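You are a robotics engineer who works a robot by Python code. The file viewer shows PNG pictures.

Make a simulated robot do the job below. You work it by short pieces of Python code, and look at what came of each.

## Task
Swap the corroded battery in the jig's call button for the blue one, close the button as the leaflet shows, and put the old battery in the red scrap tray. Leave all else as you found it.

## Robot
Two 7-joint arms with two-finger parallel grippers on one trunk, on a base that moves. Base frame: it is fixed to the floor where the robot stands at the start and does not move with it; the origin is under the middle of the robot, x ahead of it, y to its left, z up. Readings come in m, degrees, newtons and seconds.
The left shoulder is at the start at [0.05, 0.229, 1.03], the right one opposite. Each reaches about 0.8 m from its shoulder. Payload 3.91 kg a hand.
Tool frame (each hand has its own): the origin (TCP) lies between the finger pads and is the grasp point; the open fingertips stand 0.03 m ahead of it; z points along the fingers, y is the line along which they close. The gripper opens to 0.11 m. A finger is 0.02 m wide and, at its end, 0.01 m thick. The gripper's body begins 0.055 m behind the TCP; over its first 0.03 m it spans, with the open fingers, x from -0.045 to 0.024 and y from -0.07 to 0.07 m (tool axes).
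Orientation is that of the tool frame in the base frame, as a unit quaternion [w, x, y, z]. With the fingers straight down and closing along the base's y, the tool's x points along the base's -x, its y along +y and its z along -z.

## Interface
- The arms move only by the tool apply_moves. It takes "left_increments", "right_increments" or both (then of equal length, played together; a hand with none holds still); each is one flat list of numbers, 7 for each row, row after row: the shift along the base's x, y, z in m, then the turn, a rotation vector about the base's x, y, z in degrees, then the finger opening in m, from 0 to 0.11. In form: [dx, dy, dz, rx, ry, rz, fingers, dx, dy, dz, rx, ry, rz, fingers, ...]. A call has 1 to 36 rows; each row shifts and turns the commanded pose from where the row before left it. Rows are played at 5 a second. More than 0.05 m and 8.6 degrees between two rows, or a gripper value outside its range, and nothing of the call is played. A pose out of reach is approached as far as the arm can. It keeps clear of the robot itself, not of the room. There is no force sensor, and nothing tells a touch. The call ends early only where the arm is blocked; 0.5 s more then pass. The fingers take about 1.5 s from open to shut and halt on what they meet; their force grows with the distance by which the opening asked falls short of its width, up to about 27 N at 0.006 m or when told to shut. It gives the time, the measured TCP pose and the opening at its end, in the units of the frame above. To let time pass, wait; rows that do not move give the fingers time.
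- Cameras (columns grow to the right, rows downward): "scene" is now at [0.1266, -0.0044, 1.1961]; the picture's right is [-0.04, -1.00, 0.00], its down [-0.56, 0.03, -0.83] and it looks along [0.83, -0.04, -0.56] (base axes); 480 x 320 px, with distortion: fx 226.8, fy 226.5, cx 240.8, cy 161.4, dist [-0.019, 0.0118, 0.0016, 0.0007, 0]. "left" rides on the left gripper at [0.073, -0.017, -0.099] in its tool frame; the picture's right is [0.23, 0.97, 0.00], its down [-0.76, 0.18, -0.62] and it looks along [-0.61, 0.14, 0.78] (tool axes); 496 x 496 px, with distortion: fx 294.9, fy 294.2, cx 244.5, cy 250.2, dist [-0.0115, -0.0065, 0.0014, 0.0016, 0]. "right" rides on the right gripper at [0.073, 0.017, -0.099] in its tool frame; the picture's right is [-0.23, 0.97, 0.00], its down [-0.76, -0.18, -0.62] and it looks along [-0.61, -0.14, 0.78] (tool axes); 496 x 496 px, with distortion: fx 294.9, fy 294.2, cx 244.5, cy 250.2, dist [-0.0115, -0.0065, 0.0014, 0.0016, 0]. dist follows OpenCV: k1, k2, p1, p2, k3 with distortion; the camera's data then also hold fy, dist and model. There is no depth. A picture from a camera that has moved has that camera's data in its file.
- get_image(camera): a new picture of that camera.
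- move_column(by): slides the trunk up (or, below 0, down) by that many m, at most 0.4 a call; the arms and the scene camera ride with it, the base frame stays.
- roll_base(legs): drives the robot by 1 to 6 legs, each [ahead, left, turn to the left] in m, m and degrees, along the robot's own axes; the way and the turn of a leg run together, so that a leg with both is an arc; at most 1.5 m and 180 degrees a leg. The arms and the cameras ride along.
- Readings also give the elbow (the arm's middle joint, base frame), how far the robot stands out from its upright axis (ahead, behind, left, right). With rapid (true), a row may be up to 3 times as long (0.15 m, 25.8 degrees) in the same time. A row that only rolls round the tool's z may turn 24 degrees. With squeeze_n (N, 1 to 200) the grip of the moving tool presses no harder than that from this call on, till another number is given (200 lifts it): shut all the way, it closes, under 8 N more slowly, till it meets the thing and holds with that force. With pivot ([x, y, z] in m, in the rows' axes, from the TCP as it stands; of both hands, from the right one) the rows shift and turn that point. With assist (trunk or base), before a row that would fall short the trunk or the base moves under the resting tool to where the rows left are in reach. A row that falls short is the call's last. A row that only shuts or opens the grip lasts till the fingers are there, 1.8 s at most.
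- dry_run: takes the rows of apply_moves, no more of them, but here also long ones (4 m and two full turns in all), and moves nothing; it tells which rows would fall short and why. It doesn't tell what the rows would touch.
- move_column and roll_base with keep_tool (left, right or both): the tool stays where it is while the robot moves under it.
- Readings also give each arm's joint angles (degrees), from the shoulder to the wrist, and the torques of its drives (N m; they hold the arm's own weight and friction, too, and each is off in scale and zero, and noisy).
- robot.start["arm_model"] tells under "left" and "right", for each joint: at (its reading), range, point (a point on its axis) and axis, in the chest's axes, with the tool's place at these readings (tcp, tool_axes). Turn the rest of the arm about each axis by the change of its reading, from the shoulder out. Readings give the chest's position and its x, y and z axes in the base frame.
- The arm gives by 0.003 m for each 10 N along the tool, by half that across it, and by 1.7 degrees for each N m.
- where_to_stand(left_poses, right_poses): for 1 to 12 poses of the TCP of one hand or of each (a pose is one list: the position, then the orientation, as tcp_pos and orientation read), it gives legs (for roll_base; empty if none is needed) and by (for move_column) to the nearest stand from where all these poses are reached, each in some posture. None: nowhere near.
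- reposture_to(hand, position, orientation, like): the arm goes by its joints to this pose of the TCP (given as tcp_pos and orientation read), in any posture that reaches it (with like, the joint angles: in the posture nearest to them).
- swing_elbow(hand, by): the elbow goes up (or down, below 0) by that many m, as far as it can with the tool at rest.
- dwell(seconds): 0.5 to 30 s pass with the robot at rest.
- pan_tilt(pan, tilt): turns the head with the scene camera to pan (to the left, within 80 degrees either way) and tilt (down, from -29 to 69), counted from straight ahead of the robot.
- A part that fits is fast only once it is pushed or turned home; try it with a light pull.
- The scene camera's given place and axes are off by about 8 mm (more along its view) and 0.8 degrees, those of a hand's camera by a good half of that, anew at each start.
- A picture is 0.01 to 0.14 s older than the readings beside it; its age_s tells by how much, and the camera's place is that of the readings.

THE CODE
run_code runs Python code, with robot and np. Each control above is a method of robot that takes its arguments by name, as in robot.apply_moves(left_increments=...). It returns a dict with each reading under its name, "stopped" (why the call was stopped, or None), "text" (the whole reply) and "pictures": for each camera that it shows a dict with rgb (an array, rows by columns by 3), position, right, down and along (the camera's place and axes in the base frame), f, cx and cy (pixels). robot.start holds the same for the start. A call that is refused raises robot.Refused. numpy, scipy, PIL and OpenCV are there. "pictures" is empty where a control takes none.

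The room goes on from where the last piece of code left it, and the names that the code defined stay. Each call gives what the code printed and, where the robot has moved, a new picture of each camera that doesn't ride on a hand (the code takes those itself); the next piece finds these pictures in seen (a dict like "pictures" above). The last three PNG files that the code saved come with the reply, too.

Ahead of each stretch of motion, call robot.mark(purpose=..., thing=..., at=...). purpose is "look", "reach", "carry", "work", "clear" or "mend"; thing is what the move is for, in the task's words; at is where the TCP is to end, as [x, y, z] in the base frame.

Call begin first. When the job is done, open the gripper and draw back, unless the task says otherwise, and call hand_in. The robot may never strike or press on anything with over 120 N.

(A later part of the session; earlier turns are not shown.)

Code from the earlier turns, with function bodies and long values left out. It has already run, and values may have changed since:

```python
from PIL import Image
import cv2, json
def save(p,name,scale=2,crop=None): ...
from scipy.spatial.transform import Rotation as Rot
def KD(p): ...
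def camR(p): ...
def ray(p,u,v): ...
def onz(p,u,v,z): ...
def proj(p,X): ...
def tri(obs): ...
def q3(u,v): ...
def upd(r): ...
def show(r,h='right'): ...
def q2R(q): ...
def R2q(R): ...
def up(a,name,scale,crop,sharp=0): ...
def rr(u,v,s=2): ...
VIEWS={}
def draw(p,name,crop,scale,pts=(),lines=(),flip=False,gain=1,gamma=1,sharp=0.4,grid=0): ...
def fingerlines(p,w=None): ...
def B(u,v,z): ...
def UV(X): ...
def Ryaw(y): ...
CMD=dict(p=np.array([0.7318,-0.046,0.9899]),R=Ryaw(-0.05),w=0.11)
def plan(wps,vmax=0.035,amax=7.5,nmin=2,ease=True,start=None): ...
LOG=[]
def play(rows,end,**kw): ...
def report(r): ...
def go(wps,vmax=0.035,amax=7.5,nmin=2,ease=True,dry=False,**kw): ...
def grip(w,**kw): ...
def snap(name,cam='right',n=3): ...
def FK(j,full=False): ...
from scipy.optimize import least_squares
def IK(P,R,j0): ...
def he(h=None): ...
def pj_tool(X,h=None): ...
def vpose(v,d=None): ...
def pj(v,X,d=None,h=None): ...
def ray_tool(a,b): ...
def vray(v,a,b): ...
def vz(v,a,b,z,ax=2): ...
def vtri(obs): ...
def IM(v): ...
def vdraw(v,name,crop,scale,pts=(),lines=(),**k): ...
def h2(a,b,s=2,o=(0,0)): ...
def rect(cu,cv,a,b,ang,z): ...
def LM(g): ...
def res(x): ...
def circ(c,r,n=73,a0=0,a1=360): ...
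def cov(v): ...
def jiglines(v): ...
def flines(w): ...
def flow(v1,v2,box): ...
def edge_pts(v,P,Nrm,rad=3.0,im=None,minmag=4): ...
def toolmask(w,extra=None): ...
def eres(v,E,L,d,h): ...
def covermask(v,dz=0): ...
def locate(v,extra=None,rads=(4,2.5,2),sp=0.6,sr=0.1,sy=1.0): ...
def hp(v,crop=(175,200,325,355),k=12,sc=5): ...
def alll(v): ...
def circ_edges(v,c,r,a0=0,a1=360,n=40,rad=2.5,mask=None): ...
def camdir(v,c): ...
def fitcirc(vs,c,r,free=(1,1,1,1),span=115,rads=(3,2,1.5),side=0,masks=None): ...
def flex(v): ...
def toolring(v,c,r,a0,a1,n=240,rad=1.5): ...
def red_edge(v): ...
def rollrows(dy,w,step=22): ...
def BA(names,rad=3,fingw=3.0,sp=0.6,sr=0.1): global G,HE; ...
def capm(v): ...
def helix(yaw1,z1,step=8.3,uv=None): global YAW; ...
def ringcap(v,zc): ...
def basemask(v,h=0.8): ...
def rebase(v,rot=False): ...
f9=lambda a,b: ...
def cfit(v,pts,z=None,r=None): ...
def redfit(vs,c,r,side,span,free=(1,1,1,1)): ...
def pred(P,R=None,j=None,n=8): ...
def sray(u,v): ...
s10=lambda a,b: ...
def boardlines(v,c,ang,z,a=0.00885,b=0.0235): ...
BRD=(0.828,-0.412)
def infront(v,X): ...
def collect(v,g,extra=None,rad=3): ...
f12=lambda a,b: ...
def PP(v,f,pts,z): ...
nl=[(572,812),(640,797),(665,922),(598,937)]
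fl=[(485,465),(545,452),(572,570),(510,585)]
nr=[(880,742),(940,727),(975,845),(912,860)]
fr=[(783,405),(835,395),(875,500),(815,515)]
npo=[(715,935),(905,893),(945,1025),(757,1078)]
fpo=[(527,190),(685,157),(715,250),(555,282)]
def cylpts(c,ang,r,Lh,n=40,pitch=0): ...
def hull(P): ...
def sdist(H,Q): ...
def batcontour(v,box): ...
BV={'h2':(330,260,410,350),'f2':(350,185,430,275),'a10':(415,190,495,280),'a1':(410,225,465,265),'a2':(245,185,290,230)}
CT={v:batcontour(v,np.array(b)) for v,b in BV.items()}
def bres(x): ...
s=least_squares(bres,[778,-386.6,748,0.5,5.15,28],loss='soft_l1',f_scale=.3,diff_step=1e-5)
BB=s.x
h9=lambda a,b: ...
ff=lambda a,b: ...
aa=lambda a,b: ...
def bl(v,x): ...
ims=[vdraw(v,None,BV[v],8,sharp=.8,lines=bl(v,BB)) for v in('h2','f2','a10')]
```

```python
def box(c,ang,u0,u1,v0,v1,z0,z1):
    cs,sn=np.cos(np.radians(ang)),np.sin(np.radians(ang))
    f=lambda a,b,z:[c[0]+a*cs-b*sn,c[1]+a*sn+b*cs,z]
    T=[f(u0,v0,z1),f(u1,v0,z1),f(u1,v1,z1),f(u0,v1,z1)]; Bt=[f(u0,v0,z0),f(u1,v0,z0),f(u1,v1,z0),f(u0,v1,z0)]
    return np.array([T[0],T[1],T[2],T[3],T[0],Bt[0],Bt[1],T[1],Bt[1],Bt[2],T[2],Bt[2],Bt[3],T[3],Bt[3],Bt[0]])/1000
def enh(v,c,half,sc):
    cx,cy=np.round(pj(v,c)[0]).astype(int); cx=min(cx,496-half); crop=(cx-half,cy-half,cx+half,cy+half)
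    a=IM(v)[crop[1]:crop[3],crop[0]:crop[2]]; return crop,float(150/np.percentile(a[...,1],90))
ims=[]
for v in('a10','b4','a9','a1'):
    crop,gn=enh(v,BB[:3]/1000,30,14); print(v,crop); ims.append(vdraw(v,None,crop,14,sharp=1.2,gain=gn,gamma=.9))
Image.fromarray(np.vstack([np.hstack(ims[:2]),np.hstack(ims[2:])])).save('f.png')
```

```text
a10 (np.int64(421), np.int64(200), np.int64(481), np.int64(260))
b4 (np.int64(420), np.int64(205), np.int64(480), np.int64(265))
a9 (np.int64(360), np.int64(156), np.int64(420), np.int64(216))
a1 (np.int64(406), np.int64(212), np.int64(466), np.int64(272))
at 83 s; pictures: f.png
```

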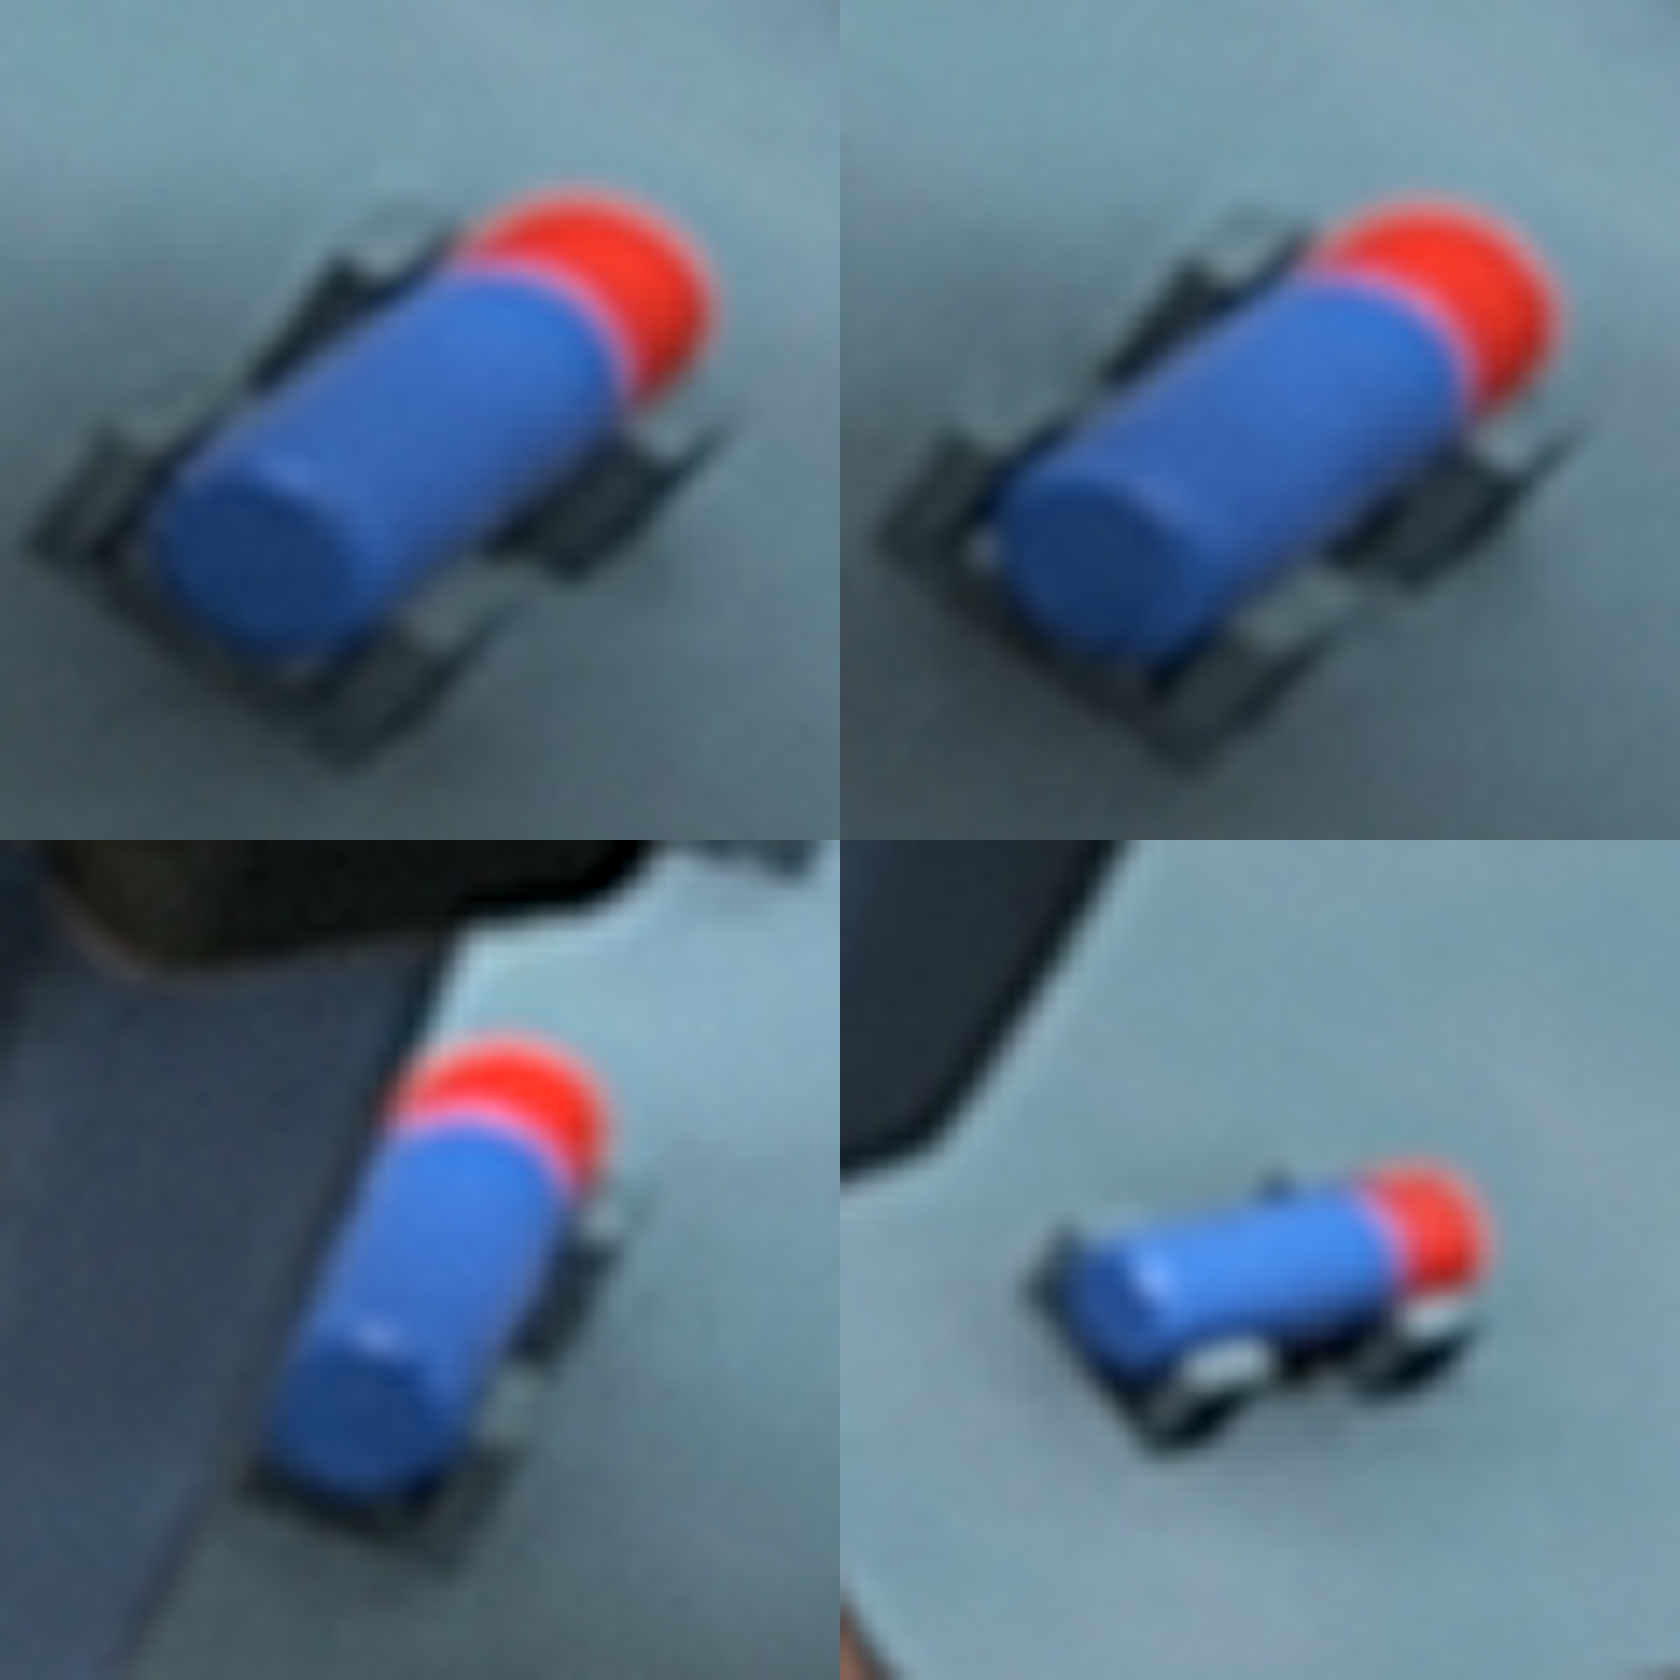

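```python
a14=lambda a,b:h2(a,b,14,(421,200))
# (side sign, outer?, v key, top?)
CP={'a10':[((1,1,'b+',1),a14(108,425)),((1,0,'b+',1),a14(160,450)),((1,1,'b+',0),a14(22,545)),((-1,0,'b+',1),a14(400,625)),((-1,1,'b+',1),a14(450,660)),((-1,1,'b+',0),a14(345,772)),
 ((1,1,'a-',1),a14(340,255)),((1,0,'a-',1),a14(385,278)),((-1,0,'a-',1),a14(625,435)),((-1,1,'a-',1),a14(675,468)),((-1,1,'a-',0),a14(575,585)),((-1,1,'b-',1),a14(735,415))],
'h2':[((1,1,'b+',1),h9(340,655)),((1,0,'b+',1),h9(392,642)),((1,1,'a+',1),h9(280,537)),((1,1,'b+',0),h9(292,716)),((1,1,'a-',1),h9(165,322)),((1,0,'a-',1),h9(220,310)),((1,1,'b-',1),h9(118,226)),((1,1,'a-',0),h9(133,402)),((-1,1,'b+',1),h9(650,570)),((-1,1,'a-',1),h9(460,258))],
'f2':[((1,1,'b+',1),ff(1122,532)),((1,1,'b+',0),ff(1068,608)),((1,1,'a-',1),ff(965,308)),((1,1,'a-',0),ff(922,398)),((-1,1,'b+',1),ff(1378,460))]}
def cpt(k,y):
    cu,cv,ang,W,wi,va,vb,z0,z1=y; a=k[0]*(W if k[1] else wi); b=(va if k[2][0]=='a' else vb)*(1 if k[2][1]=='+' else -1)
    cs,sn=np.cos(np.radians(ang)),np.sin(np.radians(ang)); return np.array([cu+a*cs-b*sn,cv+a*sn+b*cs,z1 if k[3] else z0])/1000
def jres(x):
    b=x[:6];y=x[6:15];off=x[15:].reshape(3,2);C=np.concatenate(cylpts(b[:3]/1000,b[3],b[4]/1000,[-b[5]/2000,b[5]/2000]));out=[off.ravel()/2,[(y[7]-740.8)/1.5]]
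    for o,v in zip(off,CP):
        out.append(sdist(hull(pj(v,C)+o),CT[v])*0.4); out+=[(pj(v,cpt(k,y))[0]+o-q)*1.5 for k,q in CP[v]]
    return np.concatenate(out)
s=least_squares(jres,np.r_[BB,778.3,-386,0.5,8.7,5.7,6.2,12.3,741.5,749.5,np.zeros(6)+1e-3],loss='soft_l1',f_scale=.5,diff_step=1e-5); print(s.x[:6],s.x[6:15],s.x[15:]); JF=s.x
print(np.sqrt(np.diag(np.linalg.inv(s.jac.T@s.jac)))[:15]*.5)
# old battery overlay for some heights
ims=[]
for z in(770,772):
    x=np.array([811.75,-257.4,z,0,5.15,27.0]); ims.append(vdraw('i0',None,(225,255,280,345),14,sharp=.8,lines=bl('i0',x)+[pj('i0',cylpts(x[:3]/1000,0,.00515,[0.0070])[0])]))
ims.append(vdraw('i0',None,(225,255,280,345),14,sharp=1.2,gamma=.7))
Image.fromarray(np.hstack(ims)).save('f.png')
```

```text
[ 778.0738 -385.6569  749.9578    0.606     5.2886   26.6283] [ 778.4276 -386.3282    0.7034    8.2689    5.7976    6.0428   12.0248  741.2106  749.5297] [ 0.085  -0.7411  0.6163  0.9011 -0.6355 -0.6752]
[0.4406 0.5086 0.594  0.3987 0.0558 0.2277 0.4312 0.5117 0.2488 0.0677 0.1184 0.0922 0.1049 0.6263 0.596 ]
at 83 s; pictures: none, as the robot has not moved
```

View /workdir/runs/start0/f.png

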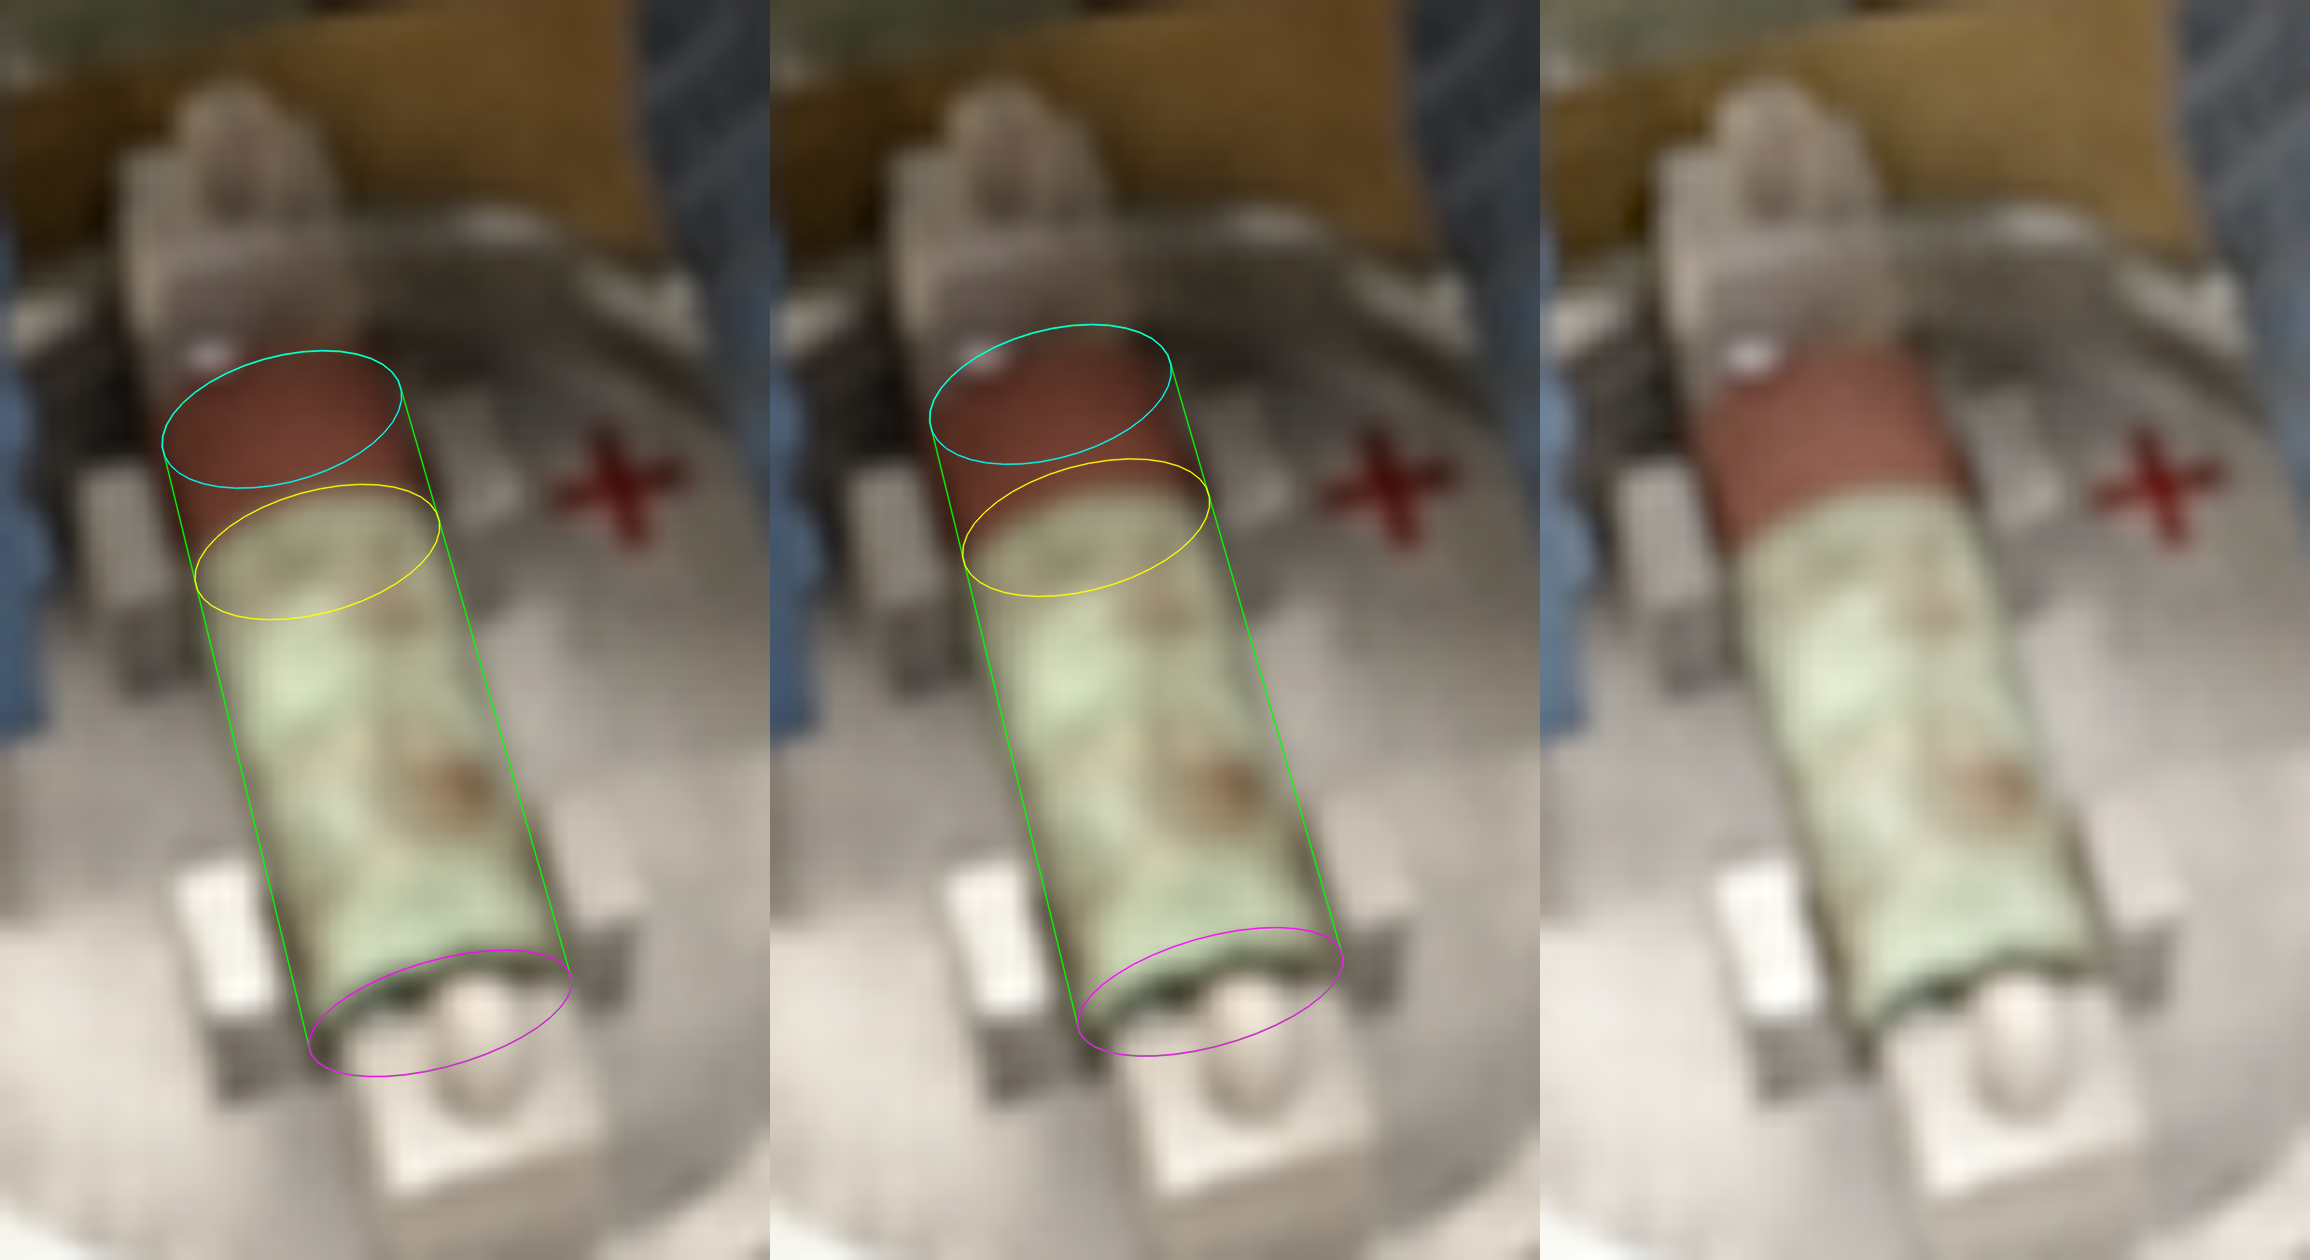

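```python
UAX=B(1,0,0); VAX=B(0,1,0)
def Rlean(al,yaw=-90,roll=0): return Rot.from_rotvec(VAX*np.radians(roll))*Rot.from_euler('z',yaw+90,degrees=True)*Rot.from_rotvec(UAX*np.radians(al))*Ryaw(-90)
def tcp_for(Ptool,Pw,R): return B(*Pw)-R.apply(Ptool)
HC=np.array([0.8119,-0.2575]); WZ=0.7708
RB_=Rlean(15,-89.7); CB=np.array([-0.01,0,0.03])
pB=tcp_for(CB,(0.8117,HC[1]-0.0042,WZ-0.0019),RB_); print(UV(pB))
# tray
for v,q in dict(a0=[(310,463),(420,441),(437,515),(322,540)]).items():
    for z in(0.755,0.76): print(z,PP(v,lambda a,b:h2(a,b),q,z).round(0).tolist())
print(vtri([('a0',*h2(322,540)),('a1',*h2(275,437))]),vtri([('a0',*h2(433,516)),('a1',*h2(416,408))]))
print('knob',vtri([('a0',*h2(383,586)),('a1',*h2(340,459))]))
for roll in(0,-6,-10):
    Rt=Rlean(15,-89.7,roll); pT=tcp_for(CB,(0.908,-0.135,0.748),Rt); print(roll,UV(pT),pred(UV(pT),Rt))
    go([(pB,RB_,None),(pB+[0,0,.04],None,None),(pT+[0,0,.04],Rt,None),(pT,None,None)],dry=True)
vdraw('a0','g.png',(140,205,235,290),10,sharp=.8);
```

```text
[ 0.8117 -0.2598  0.8005]
0.755 [[954.0, -85.0, 755.0], [957.0, -168.0, 755.0], [884.0, -168.0, 755.0], [882.0, -90.0, 755.0]]
0.76 [[950.0, -86.0, 760.0], [952.0, -168.0, 760.0], [880.0, -168.0, 760.0], [878.0, -91.0, 760.0]]
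(array([ 0.8777, -0.0911,  0.7609]), [array([-0.,  0.]), array([ 0., -0.])]) (array([ 0.875 , -0.1659,  0.7666]), [array([ 0.4, -0.1]), array([-0.5,  0.1])])
knob (array([ 0.7996, -0.1323,  0.8168]), [array([ 0.1, -0. ]), array([-0.2,  0.1])])
0 [ 0.908  -0.1331  0.7796] (array([-61., 144.,  49.,  83., -49.,  64., -61.]), np.float64(0.0), array([ 0.66 , -0.33 ,  1.048]))
10 every row is in reach
-6 [ 0.9047 -0.1331  0.7794] (array([-58., 142.,  46.,  90., -53.,  56., -59.]), np.float64(0.0), array([ 0.648, -0.339,  1.057]))
10 every row is in reach
-10 [ 0.9025 -0.1331  0.7791] (array([-56., 140.,  45.,  94., -57.,  52., -56.]), np.float64(0.0), array([ 0.64 , -0.347,  1.06 ]))
10 every row is in reach
at 83 s; pictures: scene, g.png
```

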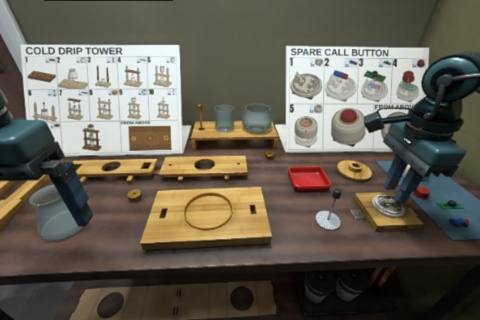

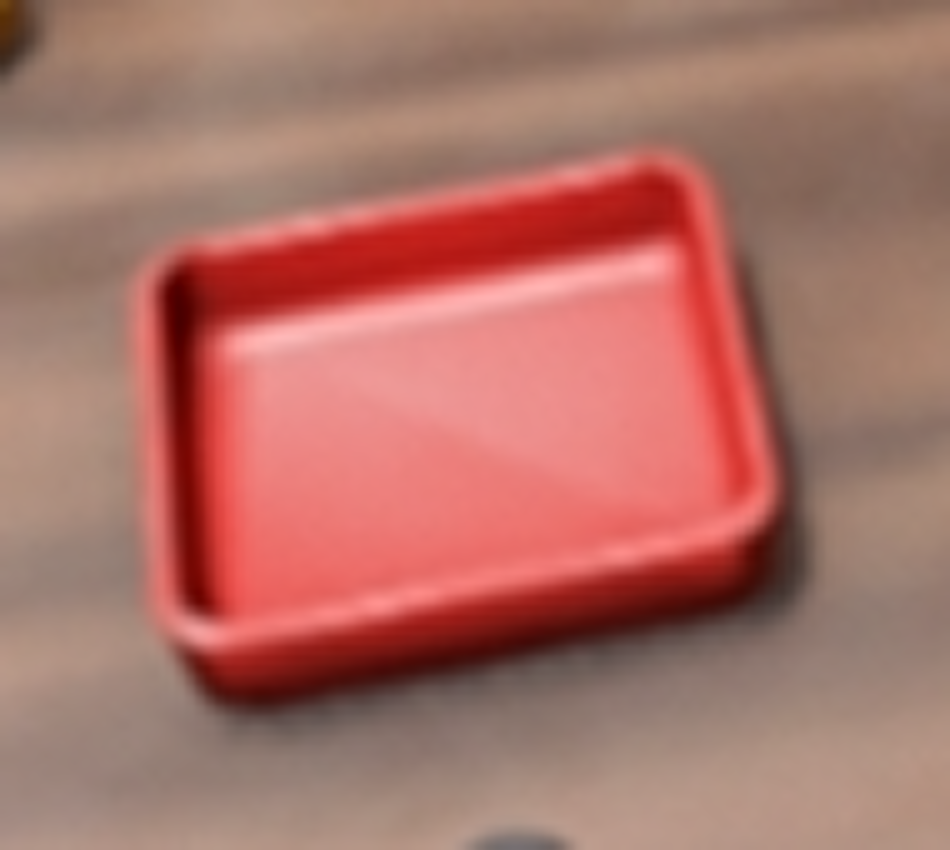

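```python
robot.mark(purpose='reach',thing='corroded battery',at=pB.tolist())
CMD['p']=CMD['p']+B(-0.0003,0.0005,0.0002)
r=go([(pB+[0,0,0.009],RB_,0.017)],vmax=0.008,amax=5)
snap('i1'); locate('i1',basemask('i1',0.785),rads=(5,3,2))
def holder(v,c=None,ang=0.3,wz=None,pz=778.5):
    c=HC*1000 if c is None else c; wz=WZ*1000 if wz is None else wz; out=[]
    for su in(1,-1):
        for sv in(1,-1): out.append(pj(v,box(c,ang,su*5.7,su*8.7,sv*6.1,sv*12.2,762,wz)[:5]))
    for sv in(1,-1): out.append(pj(v,box(c,ang,-4,4,sv*16.7,sv*22.7,762,pz)[:5]))
    return out
def fpad(w): return [pj_tool(np.array([[.01,s*w/2,.015],[.01,s*w/2,.03],[-.01,s*w/2,.03],[-.01,s*w/2,.015]])) for s in(1,-1)]
vdraw('i1','g.png',(195,210,315,340),11,sharp=.8,gamma=.8,lines=holder('i1')+fpad(0.017));
```

```text
t 84.1 stop None cmd [ 0.8117 -0.2598  0.8095] err mm [ 1.5 -1.2  0.3] deg [ 0.03  0.09 -0.01] w 0.0177
   j [-40.7, 118.4, 37.1, 100.7, -56.2, 73.2, -66.7] tq [10.45, 6.29, 5.69, -2.12, 0.19, -0.05, 0.06] elbow [ 0.542 -0.426  1.042]
i1 d [ 0.35 -1.31 -0.12 -0.02 -0.01  0.15] 76 0.15
at 84 s; pictures: scene, g.png
```

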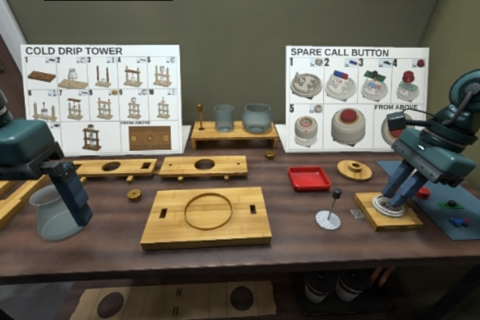

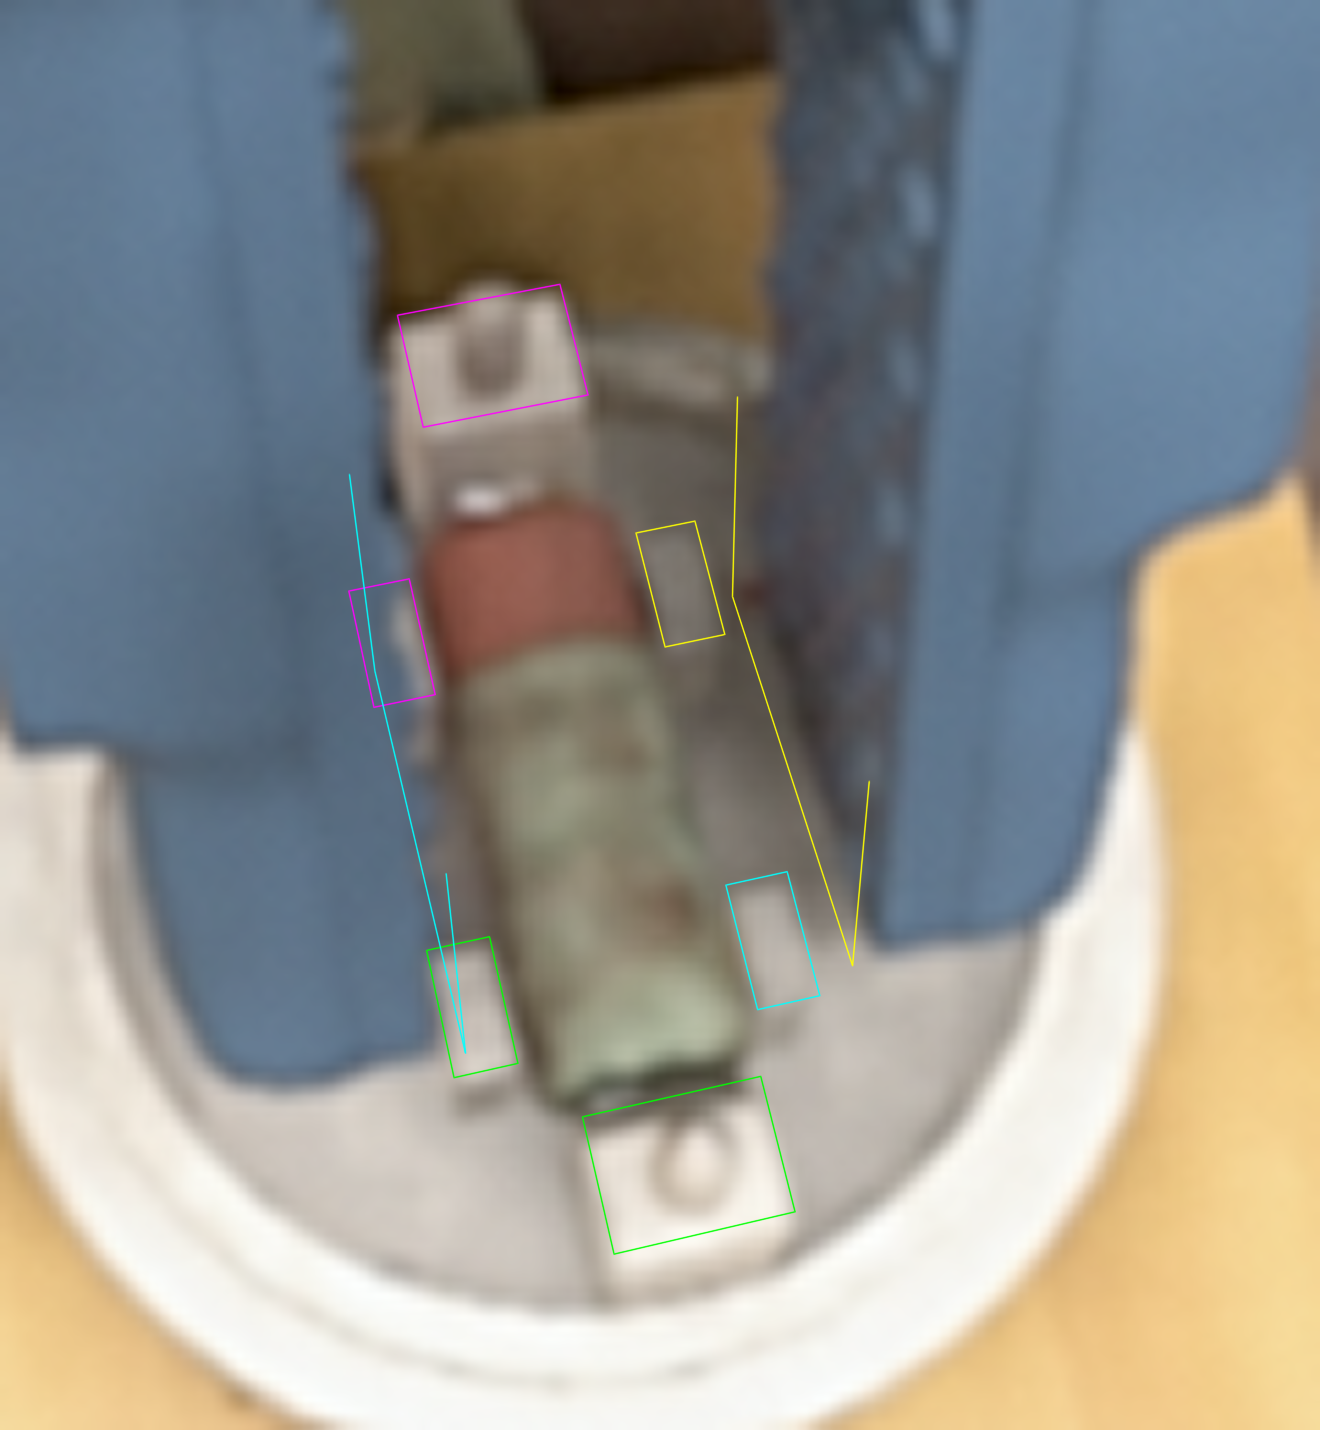

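```python
CMD['p']=CMD['p']+B(0.0002,-0.0010,0)
pB=tcp_for(CB,(0.8117,HC[1]-0.0045,WZ-0.0020),RB_)
r=go([(pB,None,None)],vmax=0.004)
snap('i2'); locate('i2',basemask('i2',0.785),rads=(4,3,2))
t,R=vpose('i2'); print('corner',(t+R@CB)*1000)
vdraw('i2','g.png',(195,210,315,340),11,sharp=.8,gamma=.8,lines=holder('i2')+fpad(0.02));
```

```text
t 85.0 stop None cmd [ 0.8117 -0.2601  0.8004] err mm [ 0.4 -0.4  6.8] deg [-0.01 -0.2  -0.3 ] w 0.017
   j [-40.9, 118.3, 36.8, 101.1, -56.7, 72.4, -66.6] tq [5.37, 5.22, 2.74, -1.05, -0.18, -0.45, -0.01] elbow [ 0.542 -0.427  1.041]
i2 d [ 0.23 -0.92  3.34  0.04  0.02  0.39] 73 0.32
corner [ 811.9325 -262.8944  772.1425]
at 85 s; pictures: scene, g.png
```

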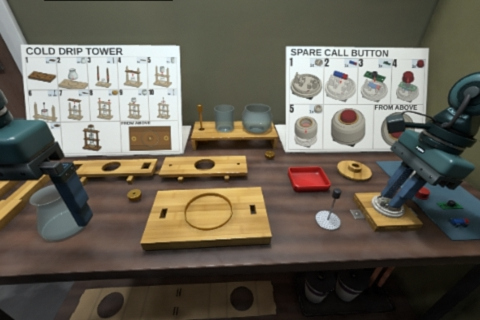

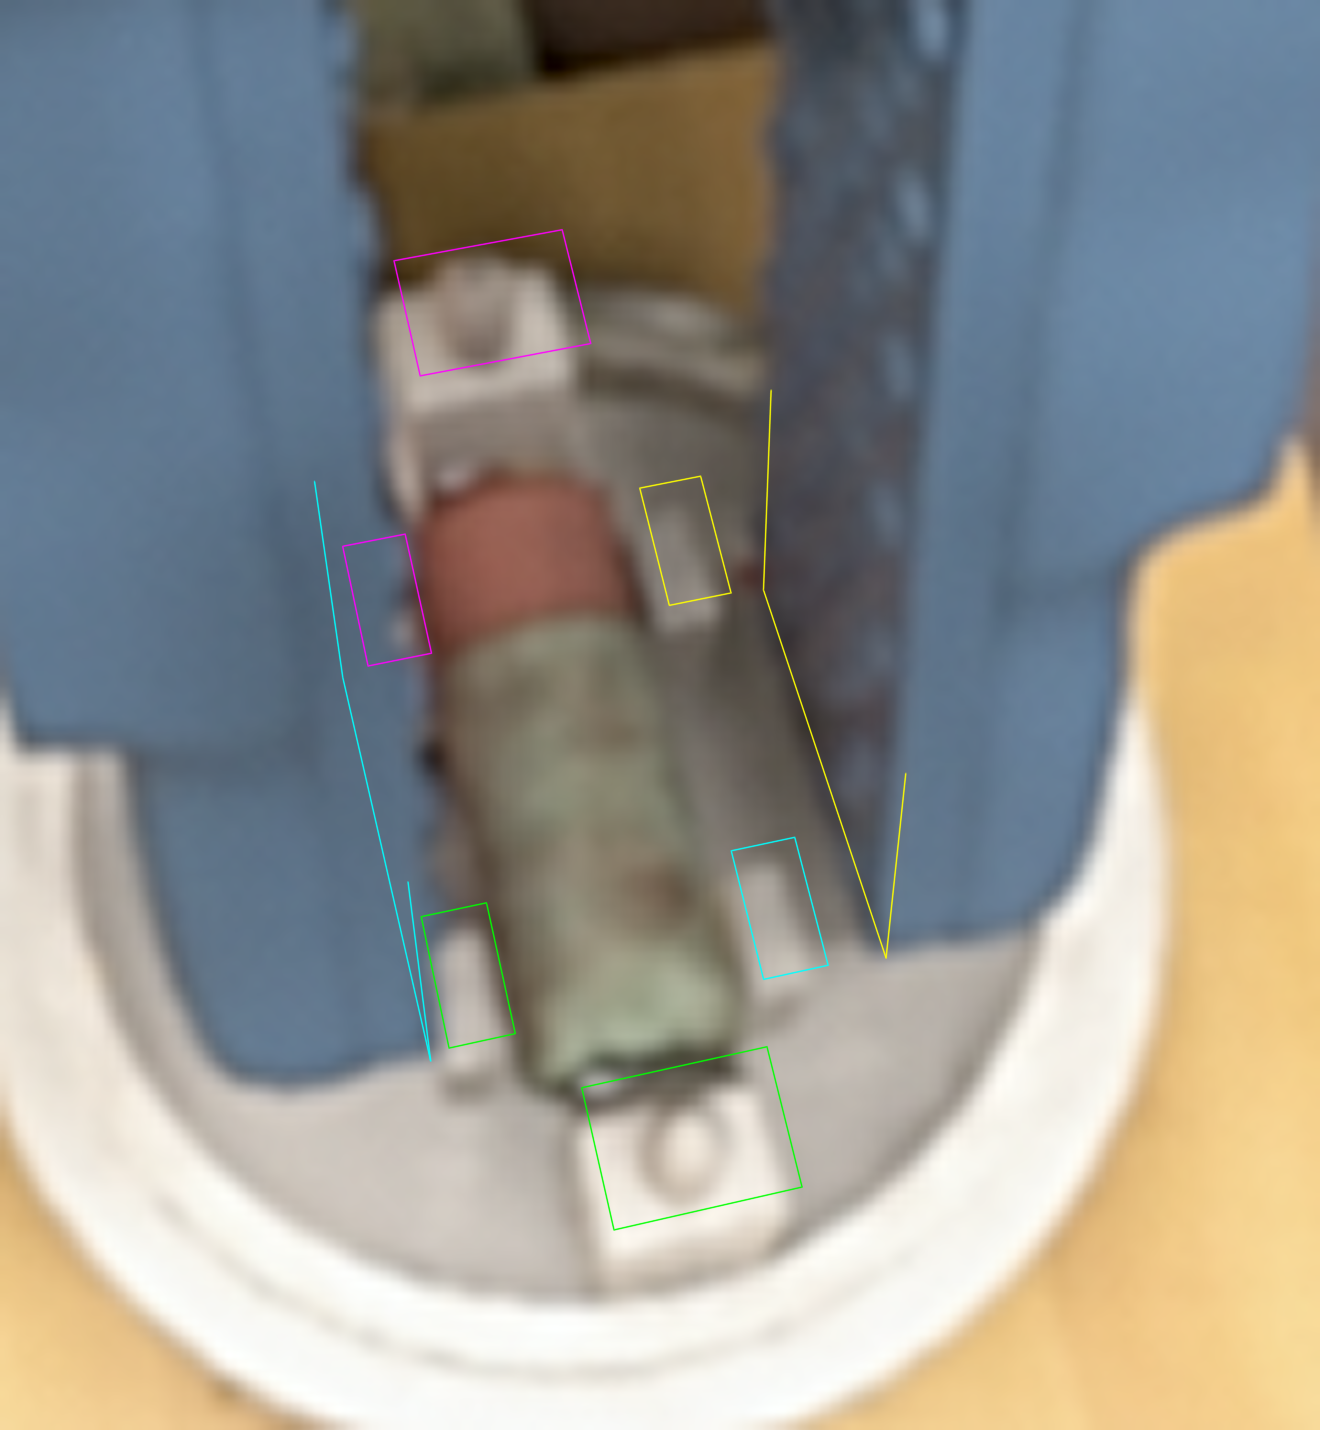

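```python
VIEWS['i2']['d']=np.array([0.3,-0.5,6.5,0,0,0.1]); locate('i2',basemask('i2',0.785),rads=(4,3,2),sp=10,sr=0.3)
t,R=vpose('i2'); print('corner',(t+R@CB)*1000)
def wrench(r1,r0):
    j=np.array(r1['right_joint angles']); P,Rt=FK(j); J=np.zeros((6,7))
    for i in range(7):
        dj=np.zeros(7); dj[i]=0.01; P2,R2=FK(j+dj); J[:3,i]=(P2-P)/np.radians(0.01); J[3:,i]=Rot.from_matrix(R2@Rt.T).as_rotvec()/np.radians(0.01)
    dt=np.array(r1['right_joint torques'])-np.array(r0['right_joint torques']); W=1/np.array([.6,.6,.4,.4,.08,.08,.05])
    F=np.linalg.lstsq(np.r_[J.T*W[:,None],np.diag([0,0,0,4,4,4.])],np.r_[-dt*W,np.zeros(6)],rcond=None)[0]; return UV(F[:3]).round(1),UV(F[3:]).round(2)
print(wrench(LOG[-1][1],LOG[-2][1])); print(LOG[-1][1]['text'])
a=vdraw('i2',None,(165,200,345,380),5.4,sharp=.8,gamma=.8,lines=holder('i2')+fpad(0.017)); b=vdraw('i1',None,(165,200,345,380),5.4,sharp=.8,gamma=.8)
Image.fromarray(np.hstack([b,a])).save('f.png')
S=snap('s9','scene'); draw(S,'s.png',(365,150,445,235),16,gamma=.7);
```

```text
i2 d [-0.03 -1.09  5.53  0.07 -0.    0.11] 76 0.13
corner [ 811.6775 -263.0497  774.3271]
(array([-2.8, -1.8, 12.9]), array([-0.12,  0.02, -0.06]))
clock: 85.0
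left_tcp_pos: [0.6401, 0.4284, 0.8892]
left_orientation: [0.001, -0.089, 0.996, 0.0]
left_grip_width: 0.1099
left_joint angles: [103.4, 62.0, -73.5, 125.1, -67.6, 108.9, -112.2]
left_joint torques: [7.82, -1.25, 4.73, -1.56, 0.0, 0.08, -0.09]
left_elbow: [0.4754, 0.6571, 0.9732]
right_tcp_pos: [0.8454, -0.1126, 0.8072]
right_orientation: [-0.099, 0.636, 0.761, 0.085]
right_grip_width: 0.017
right_joint angles: [-40.9, 118.3, 36.8, 101.1, -56.7, 72.4, -66.6]
right_joint torques: [5.37, 5.22, 2.74, -1.05, -0.18, -0.45, -0.01]
right_elbow: [0.6092, -0.3247, 1.0412]
right joints allow a turn about the tool's z of: [260.0, -110.0]
trunk travel left (down, up): [-0.152, 0.351]
robot x, y, heading: [0.3563, 0.1346, 10.2]
stands out: [0.493, 0.295, 0.559, 0.567]
chest position: [0.3568, 0.1358, 0.9322]
chest axes: [[0.9844, 0.1757, 0.001], [-0.1757, 0.9844, -0.0005], [-0.0011, 0.0003, 1.0]]
head pan, tilt: [-2.6, 33.8]
at 85 s; pictures: f.png, s.png
```

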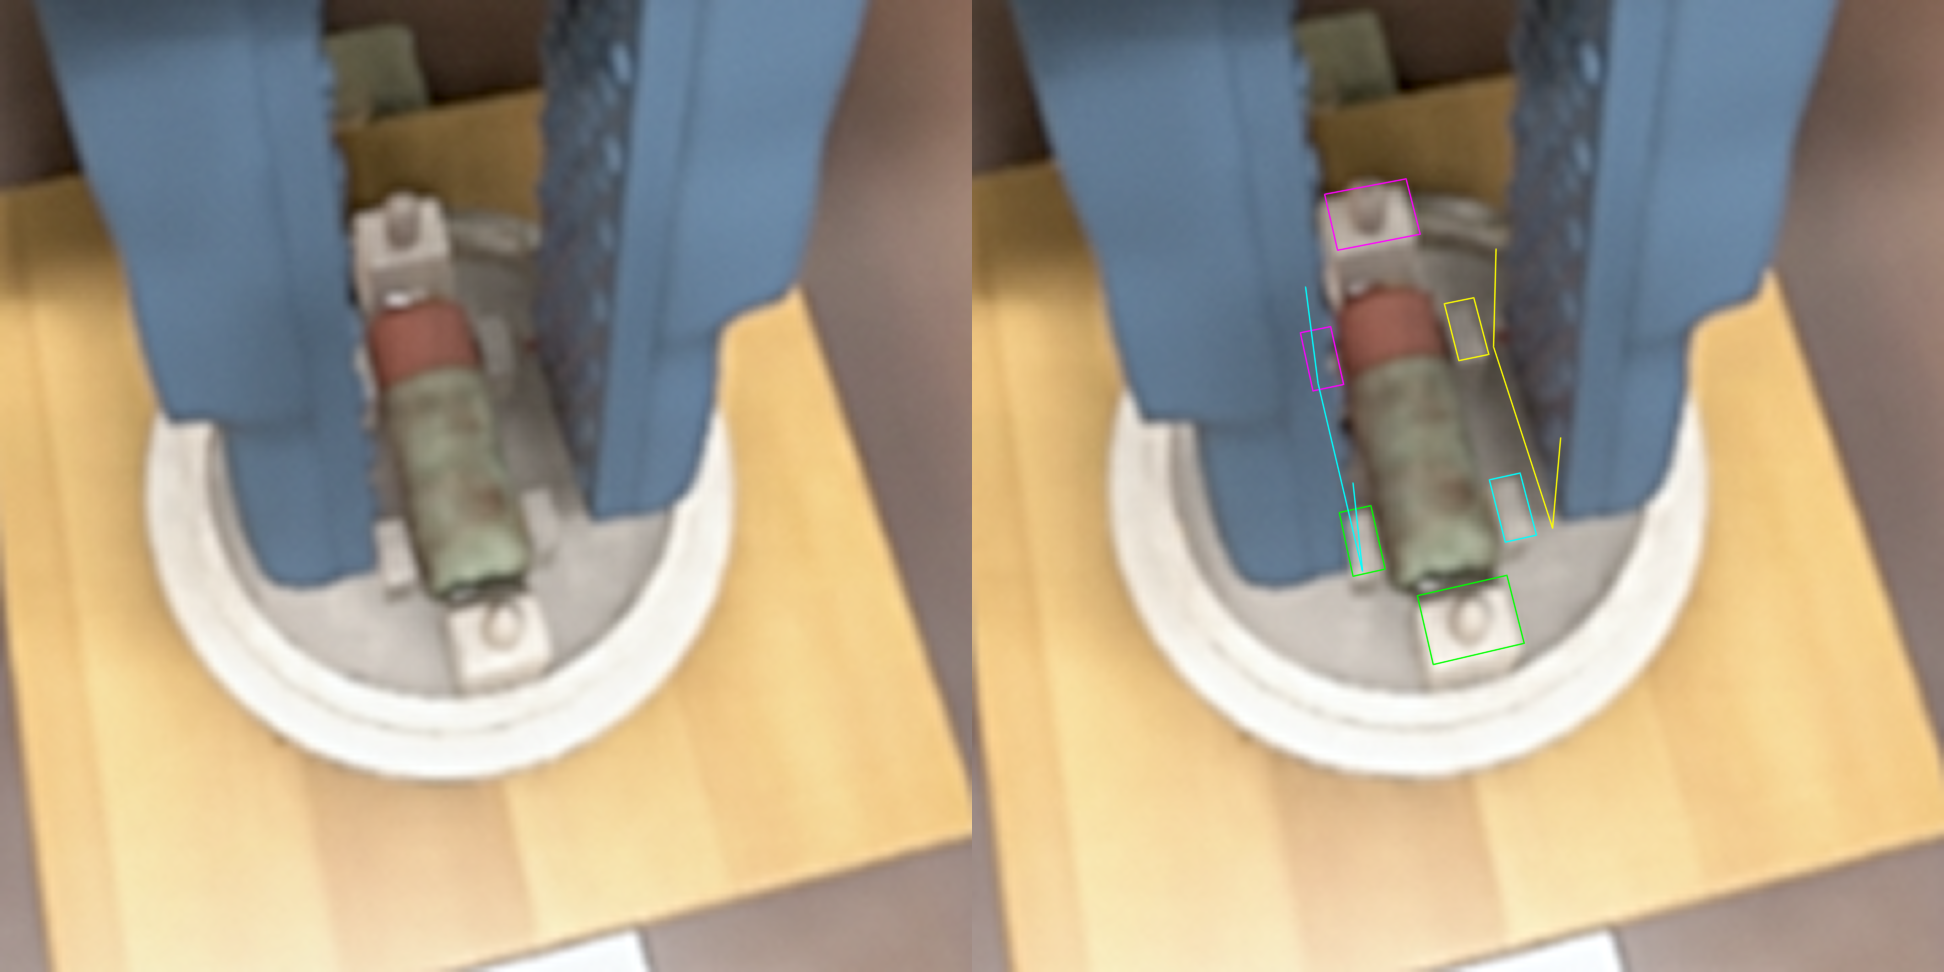

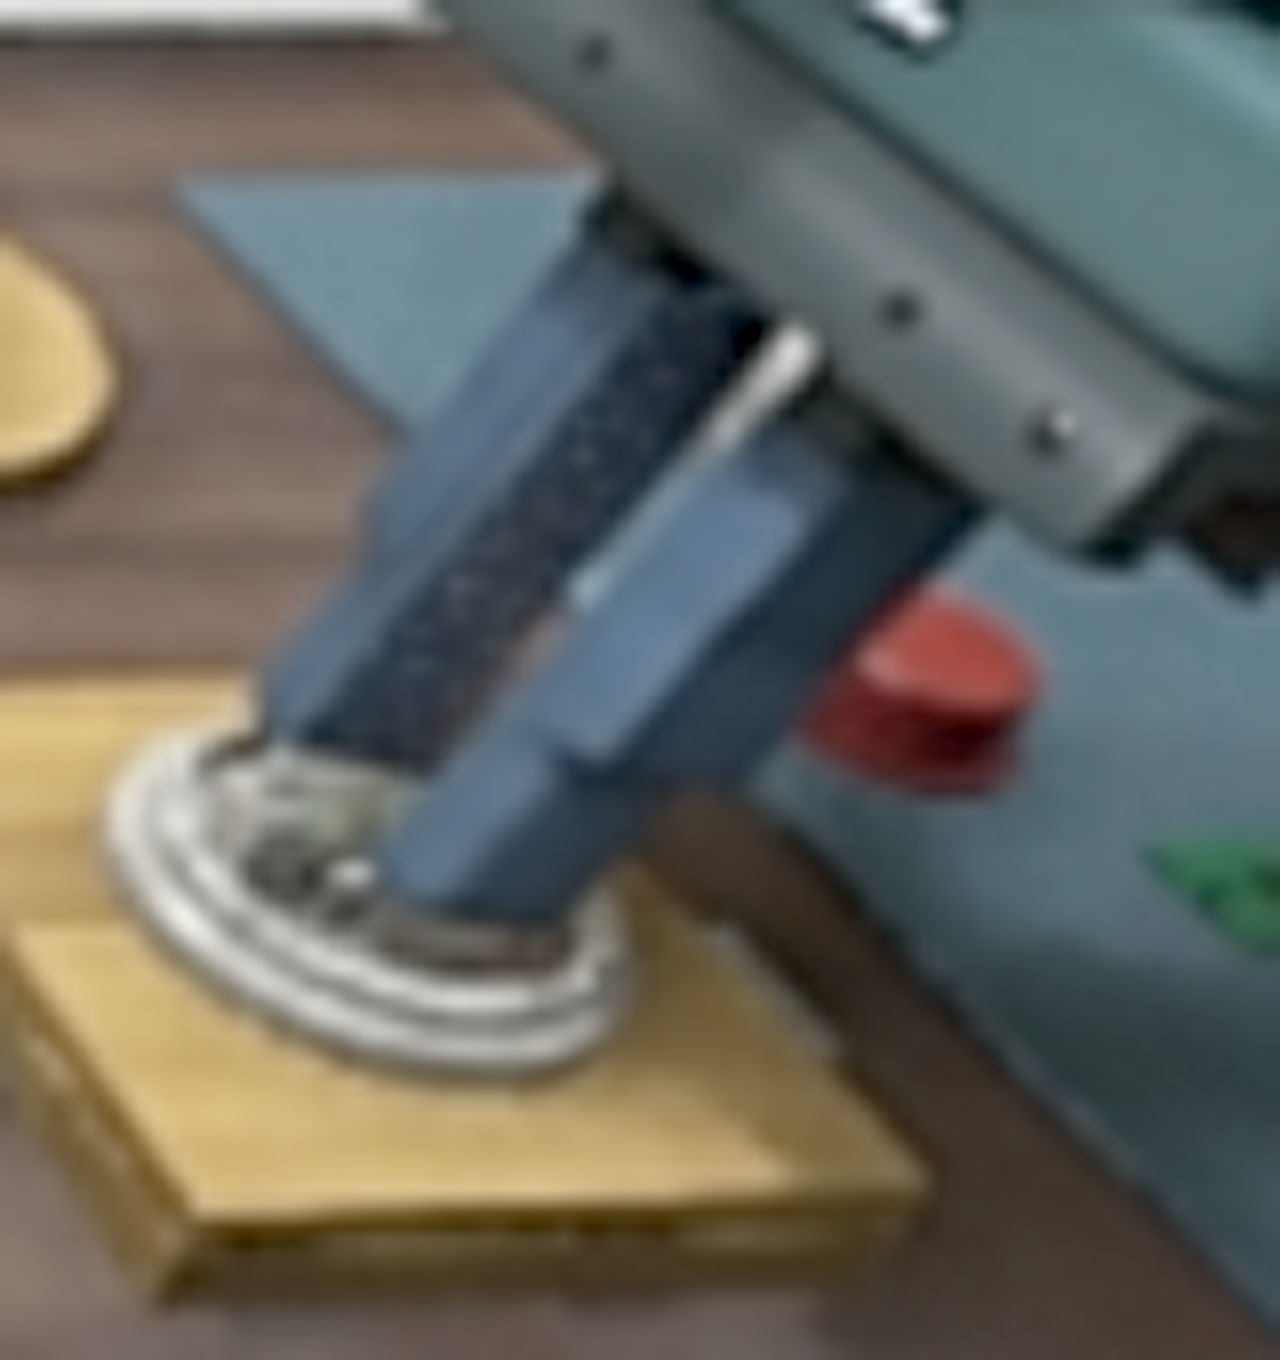

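```python
FO=[(0.11,1,(495-362.4,495-167.7)),(0.11,-1,(495-132.4,495-218.9)),(0.072,1,h2(378,742,5,(100,170))),(0.072,-1,h2(1143,575,5,(100,170))),
    (0.038,1,f9(298,545)),(0.038,-1,f9(1043,380)),(0.024,1,f12(462,685)),(0.024,-1,f12(1098,548))]
FF=[(0.11,1,(495-362.7,495-204.1)),(0.11,-1,(495-148.1,495-247.4)),(0.072,1,h2(368,565,5,(100,170)))]
def fres(x):
    xn,xf,zt,e,y0=x/1000
    return np.concatenate([pj_tool([xn,s*(w/2+e)+y0,zt])[0]-q for w,s,q in FO]+[pj_tool([xf,s*(w/2+e)+y0,zt])[0]-q for w,s,q in FF])
s=least_squares(fres,[10,-10,30,0.5,0]); print(s.x,s.fun.round(1))
```

```text
[ 9.4621 -9.7745 30.5152  0.9383 -0.1686] [ 0.2  0.6  0.8 -0.1  0.5  0.4 -0.3 -0.5  0.1 -0.  -0.6 -0.2 -0.4  0.1 -0.1 -0.5  0.7  0.4 -0.2 -0.9 -0.7  0.5]
at 85 s; pictures: none, as the robot has not moved
```

```python
robot.mark(purpose='mend',thing='corroded battery, fingertips into the gap',at=tcp_for(CB,(0.8117,-0.2605,0.7724),RB_).tolist())
CMD['p']=CMD['p']+B(0,-0.0007,0)
p1=tcp_for(CB,(0.8117,-0.2625,0.7765),RB_); p2=tcp_for(CB,(0.8117,-0.2605,0.7765),RB_); p3=tcp_for(CB,(0.8117,-0.2605,0.7724),RB_)
rows=[[*(p1-CMD['p']),0,0,0,0.017],[*(p2-p1),0,0,0,0.017],[0,0,0,0,0,0,0.017],[*(p3-p2)/2,0,0,0,0.017],[*(p3-p2)/2,0,0,0,0.017]]
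r=play(rows,dict(p=p3)); REF=[l[1] for l in LOG if l[1]['clock']==84.1][0]
snap('i3'); VIEWS['i3']['d']=np.r_[UV(np.array(r['right_tcp_pos'])-CMD['p'])*1000-[1,0,1],0,0,0.1]; locate('i3',basemask('i3',0.785),rads=(4,3,2),sp=5,sr=0.15)
t,R=vpose('i3'); print('corner',(t+R@CB)*1000, wrench(r,REF))
vdraw('i3','g.png',(195,210,315,340),9,sharp=.8,gamma=.8,lines=holder('i3'));
```

```text
t 86.3 stop None cmd [ 0.8117 -0.2586  0.804 ] err mm [1.1 2.1 0.5] deg [-0.07  0.05 -0.27] w 0.0174
   j [-41.1, 118.8, 36.7, 101.3, -56.3, 72.1, -66.2] tq [10.04, 5.95, 5.58, -2.01, 0.18, -0.12, 0.03] elbow [ 0.545 -0.426  1.04 ]
i3 d [-0.08  0.88  0.51  0.05  0.    0.11] 75 0.14
corner [ 811.6228 -259.5907  772.9099] (array([-0.2, -0.1,  1. ]), array([-0.05,  0.03, -0.02]))
at 86 s; pictures: scene, g.png
```

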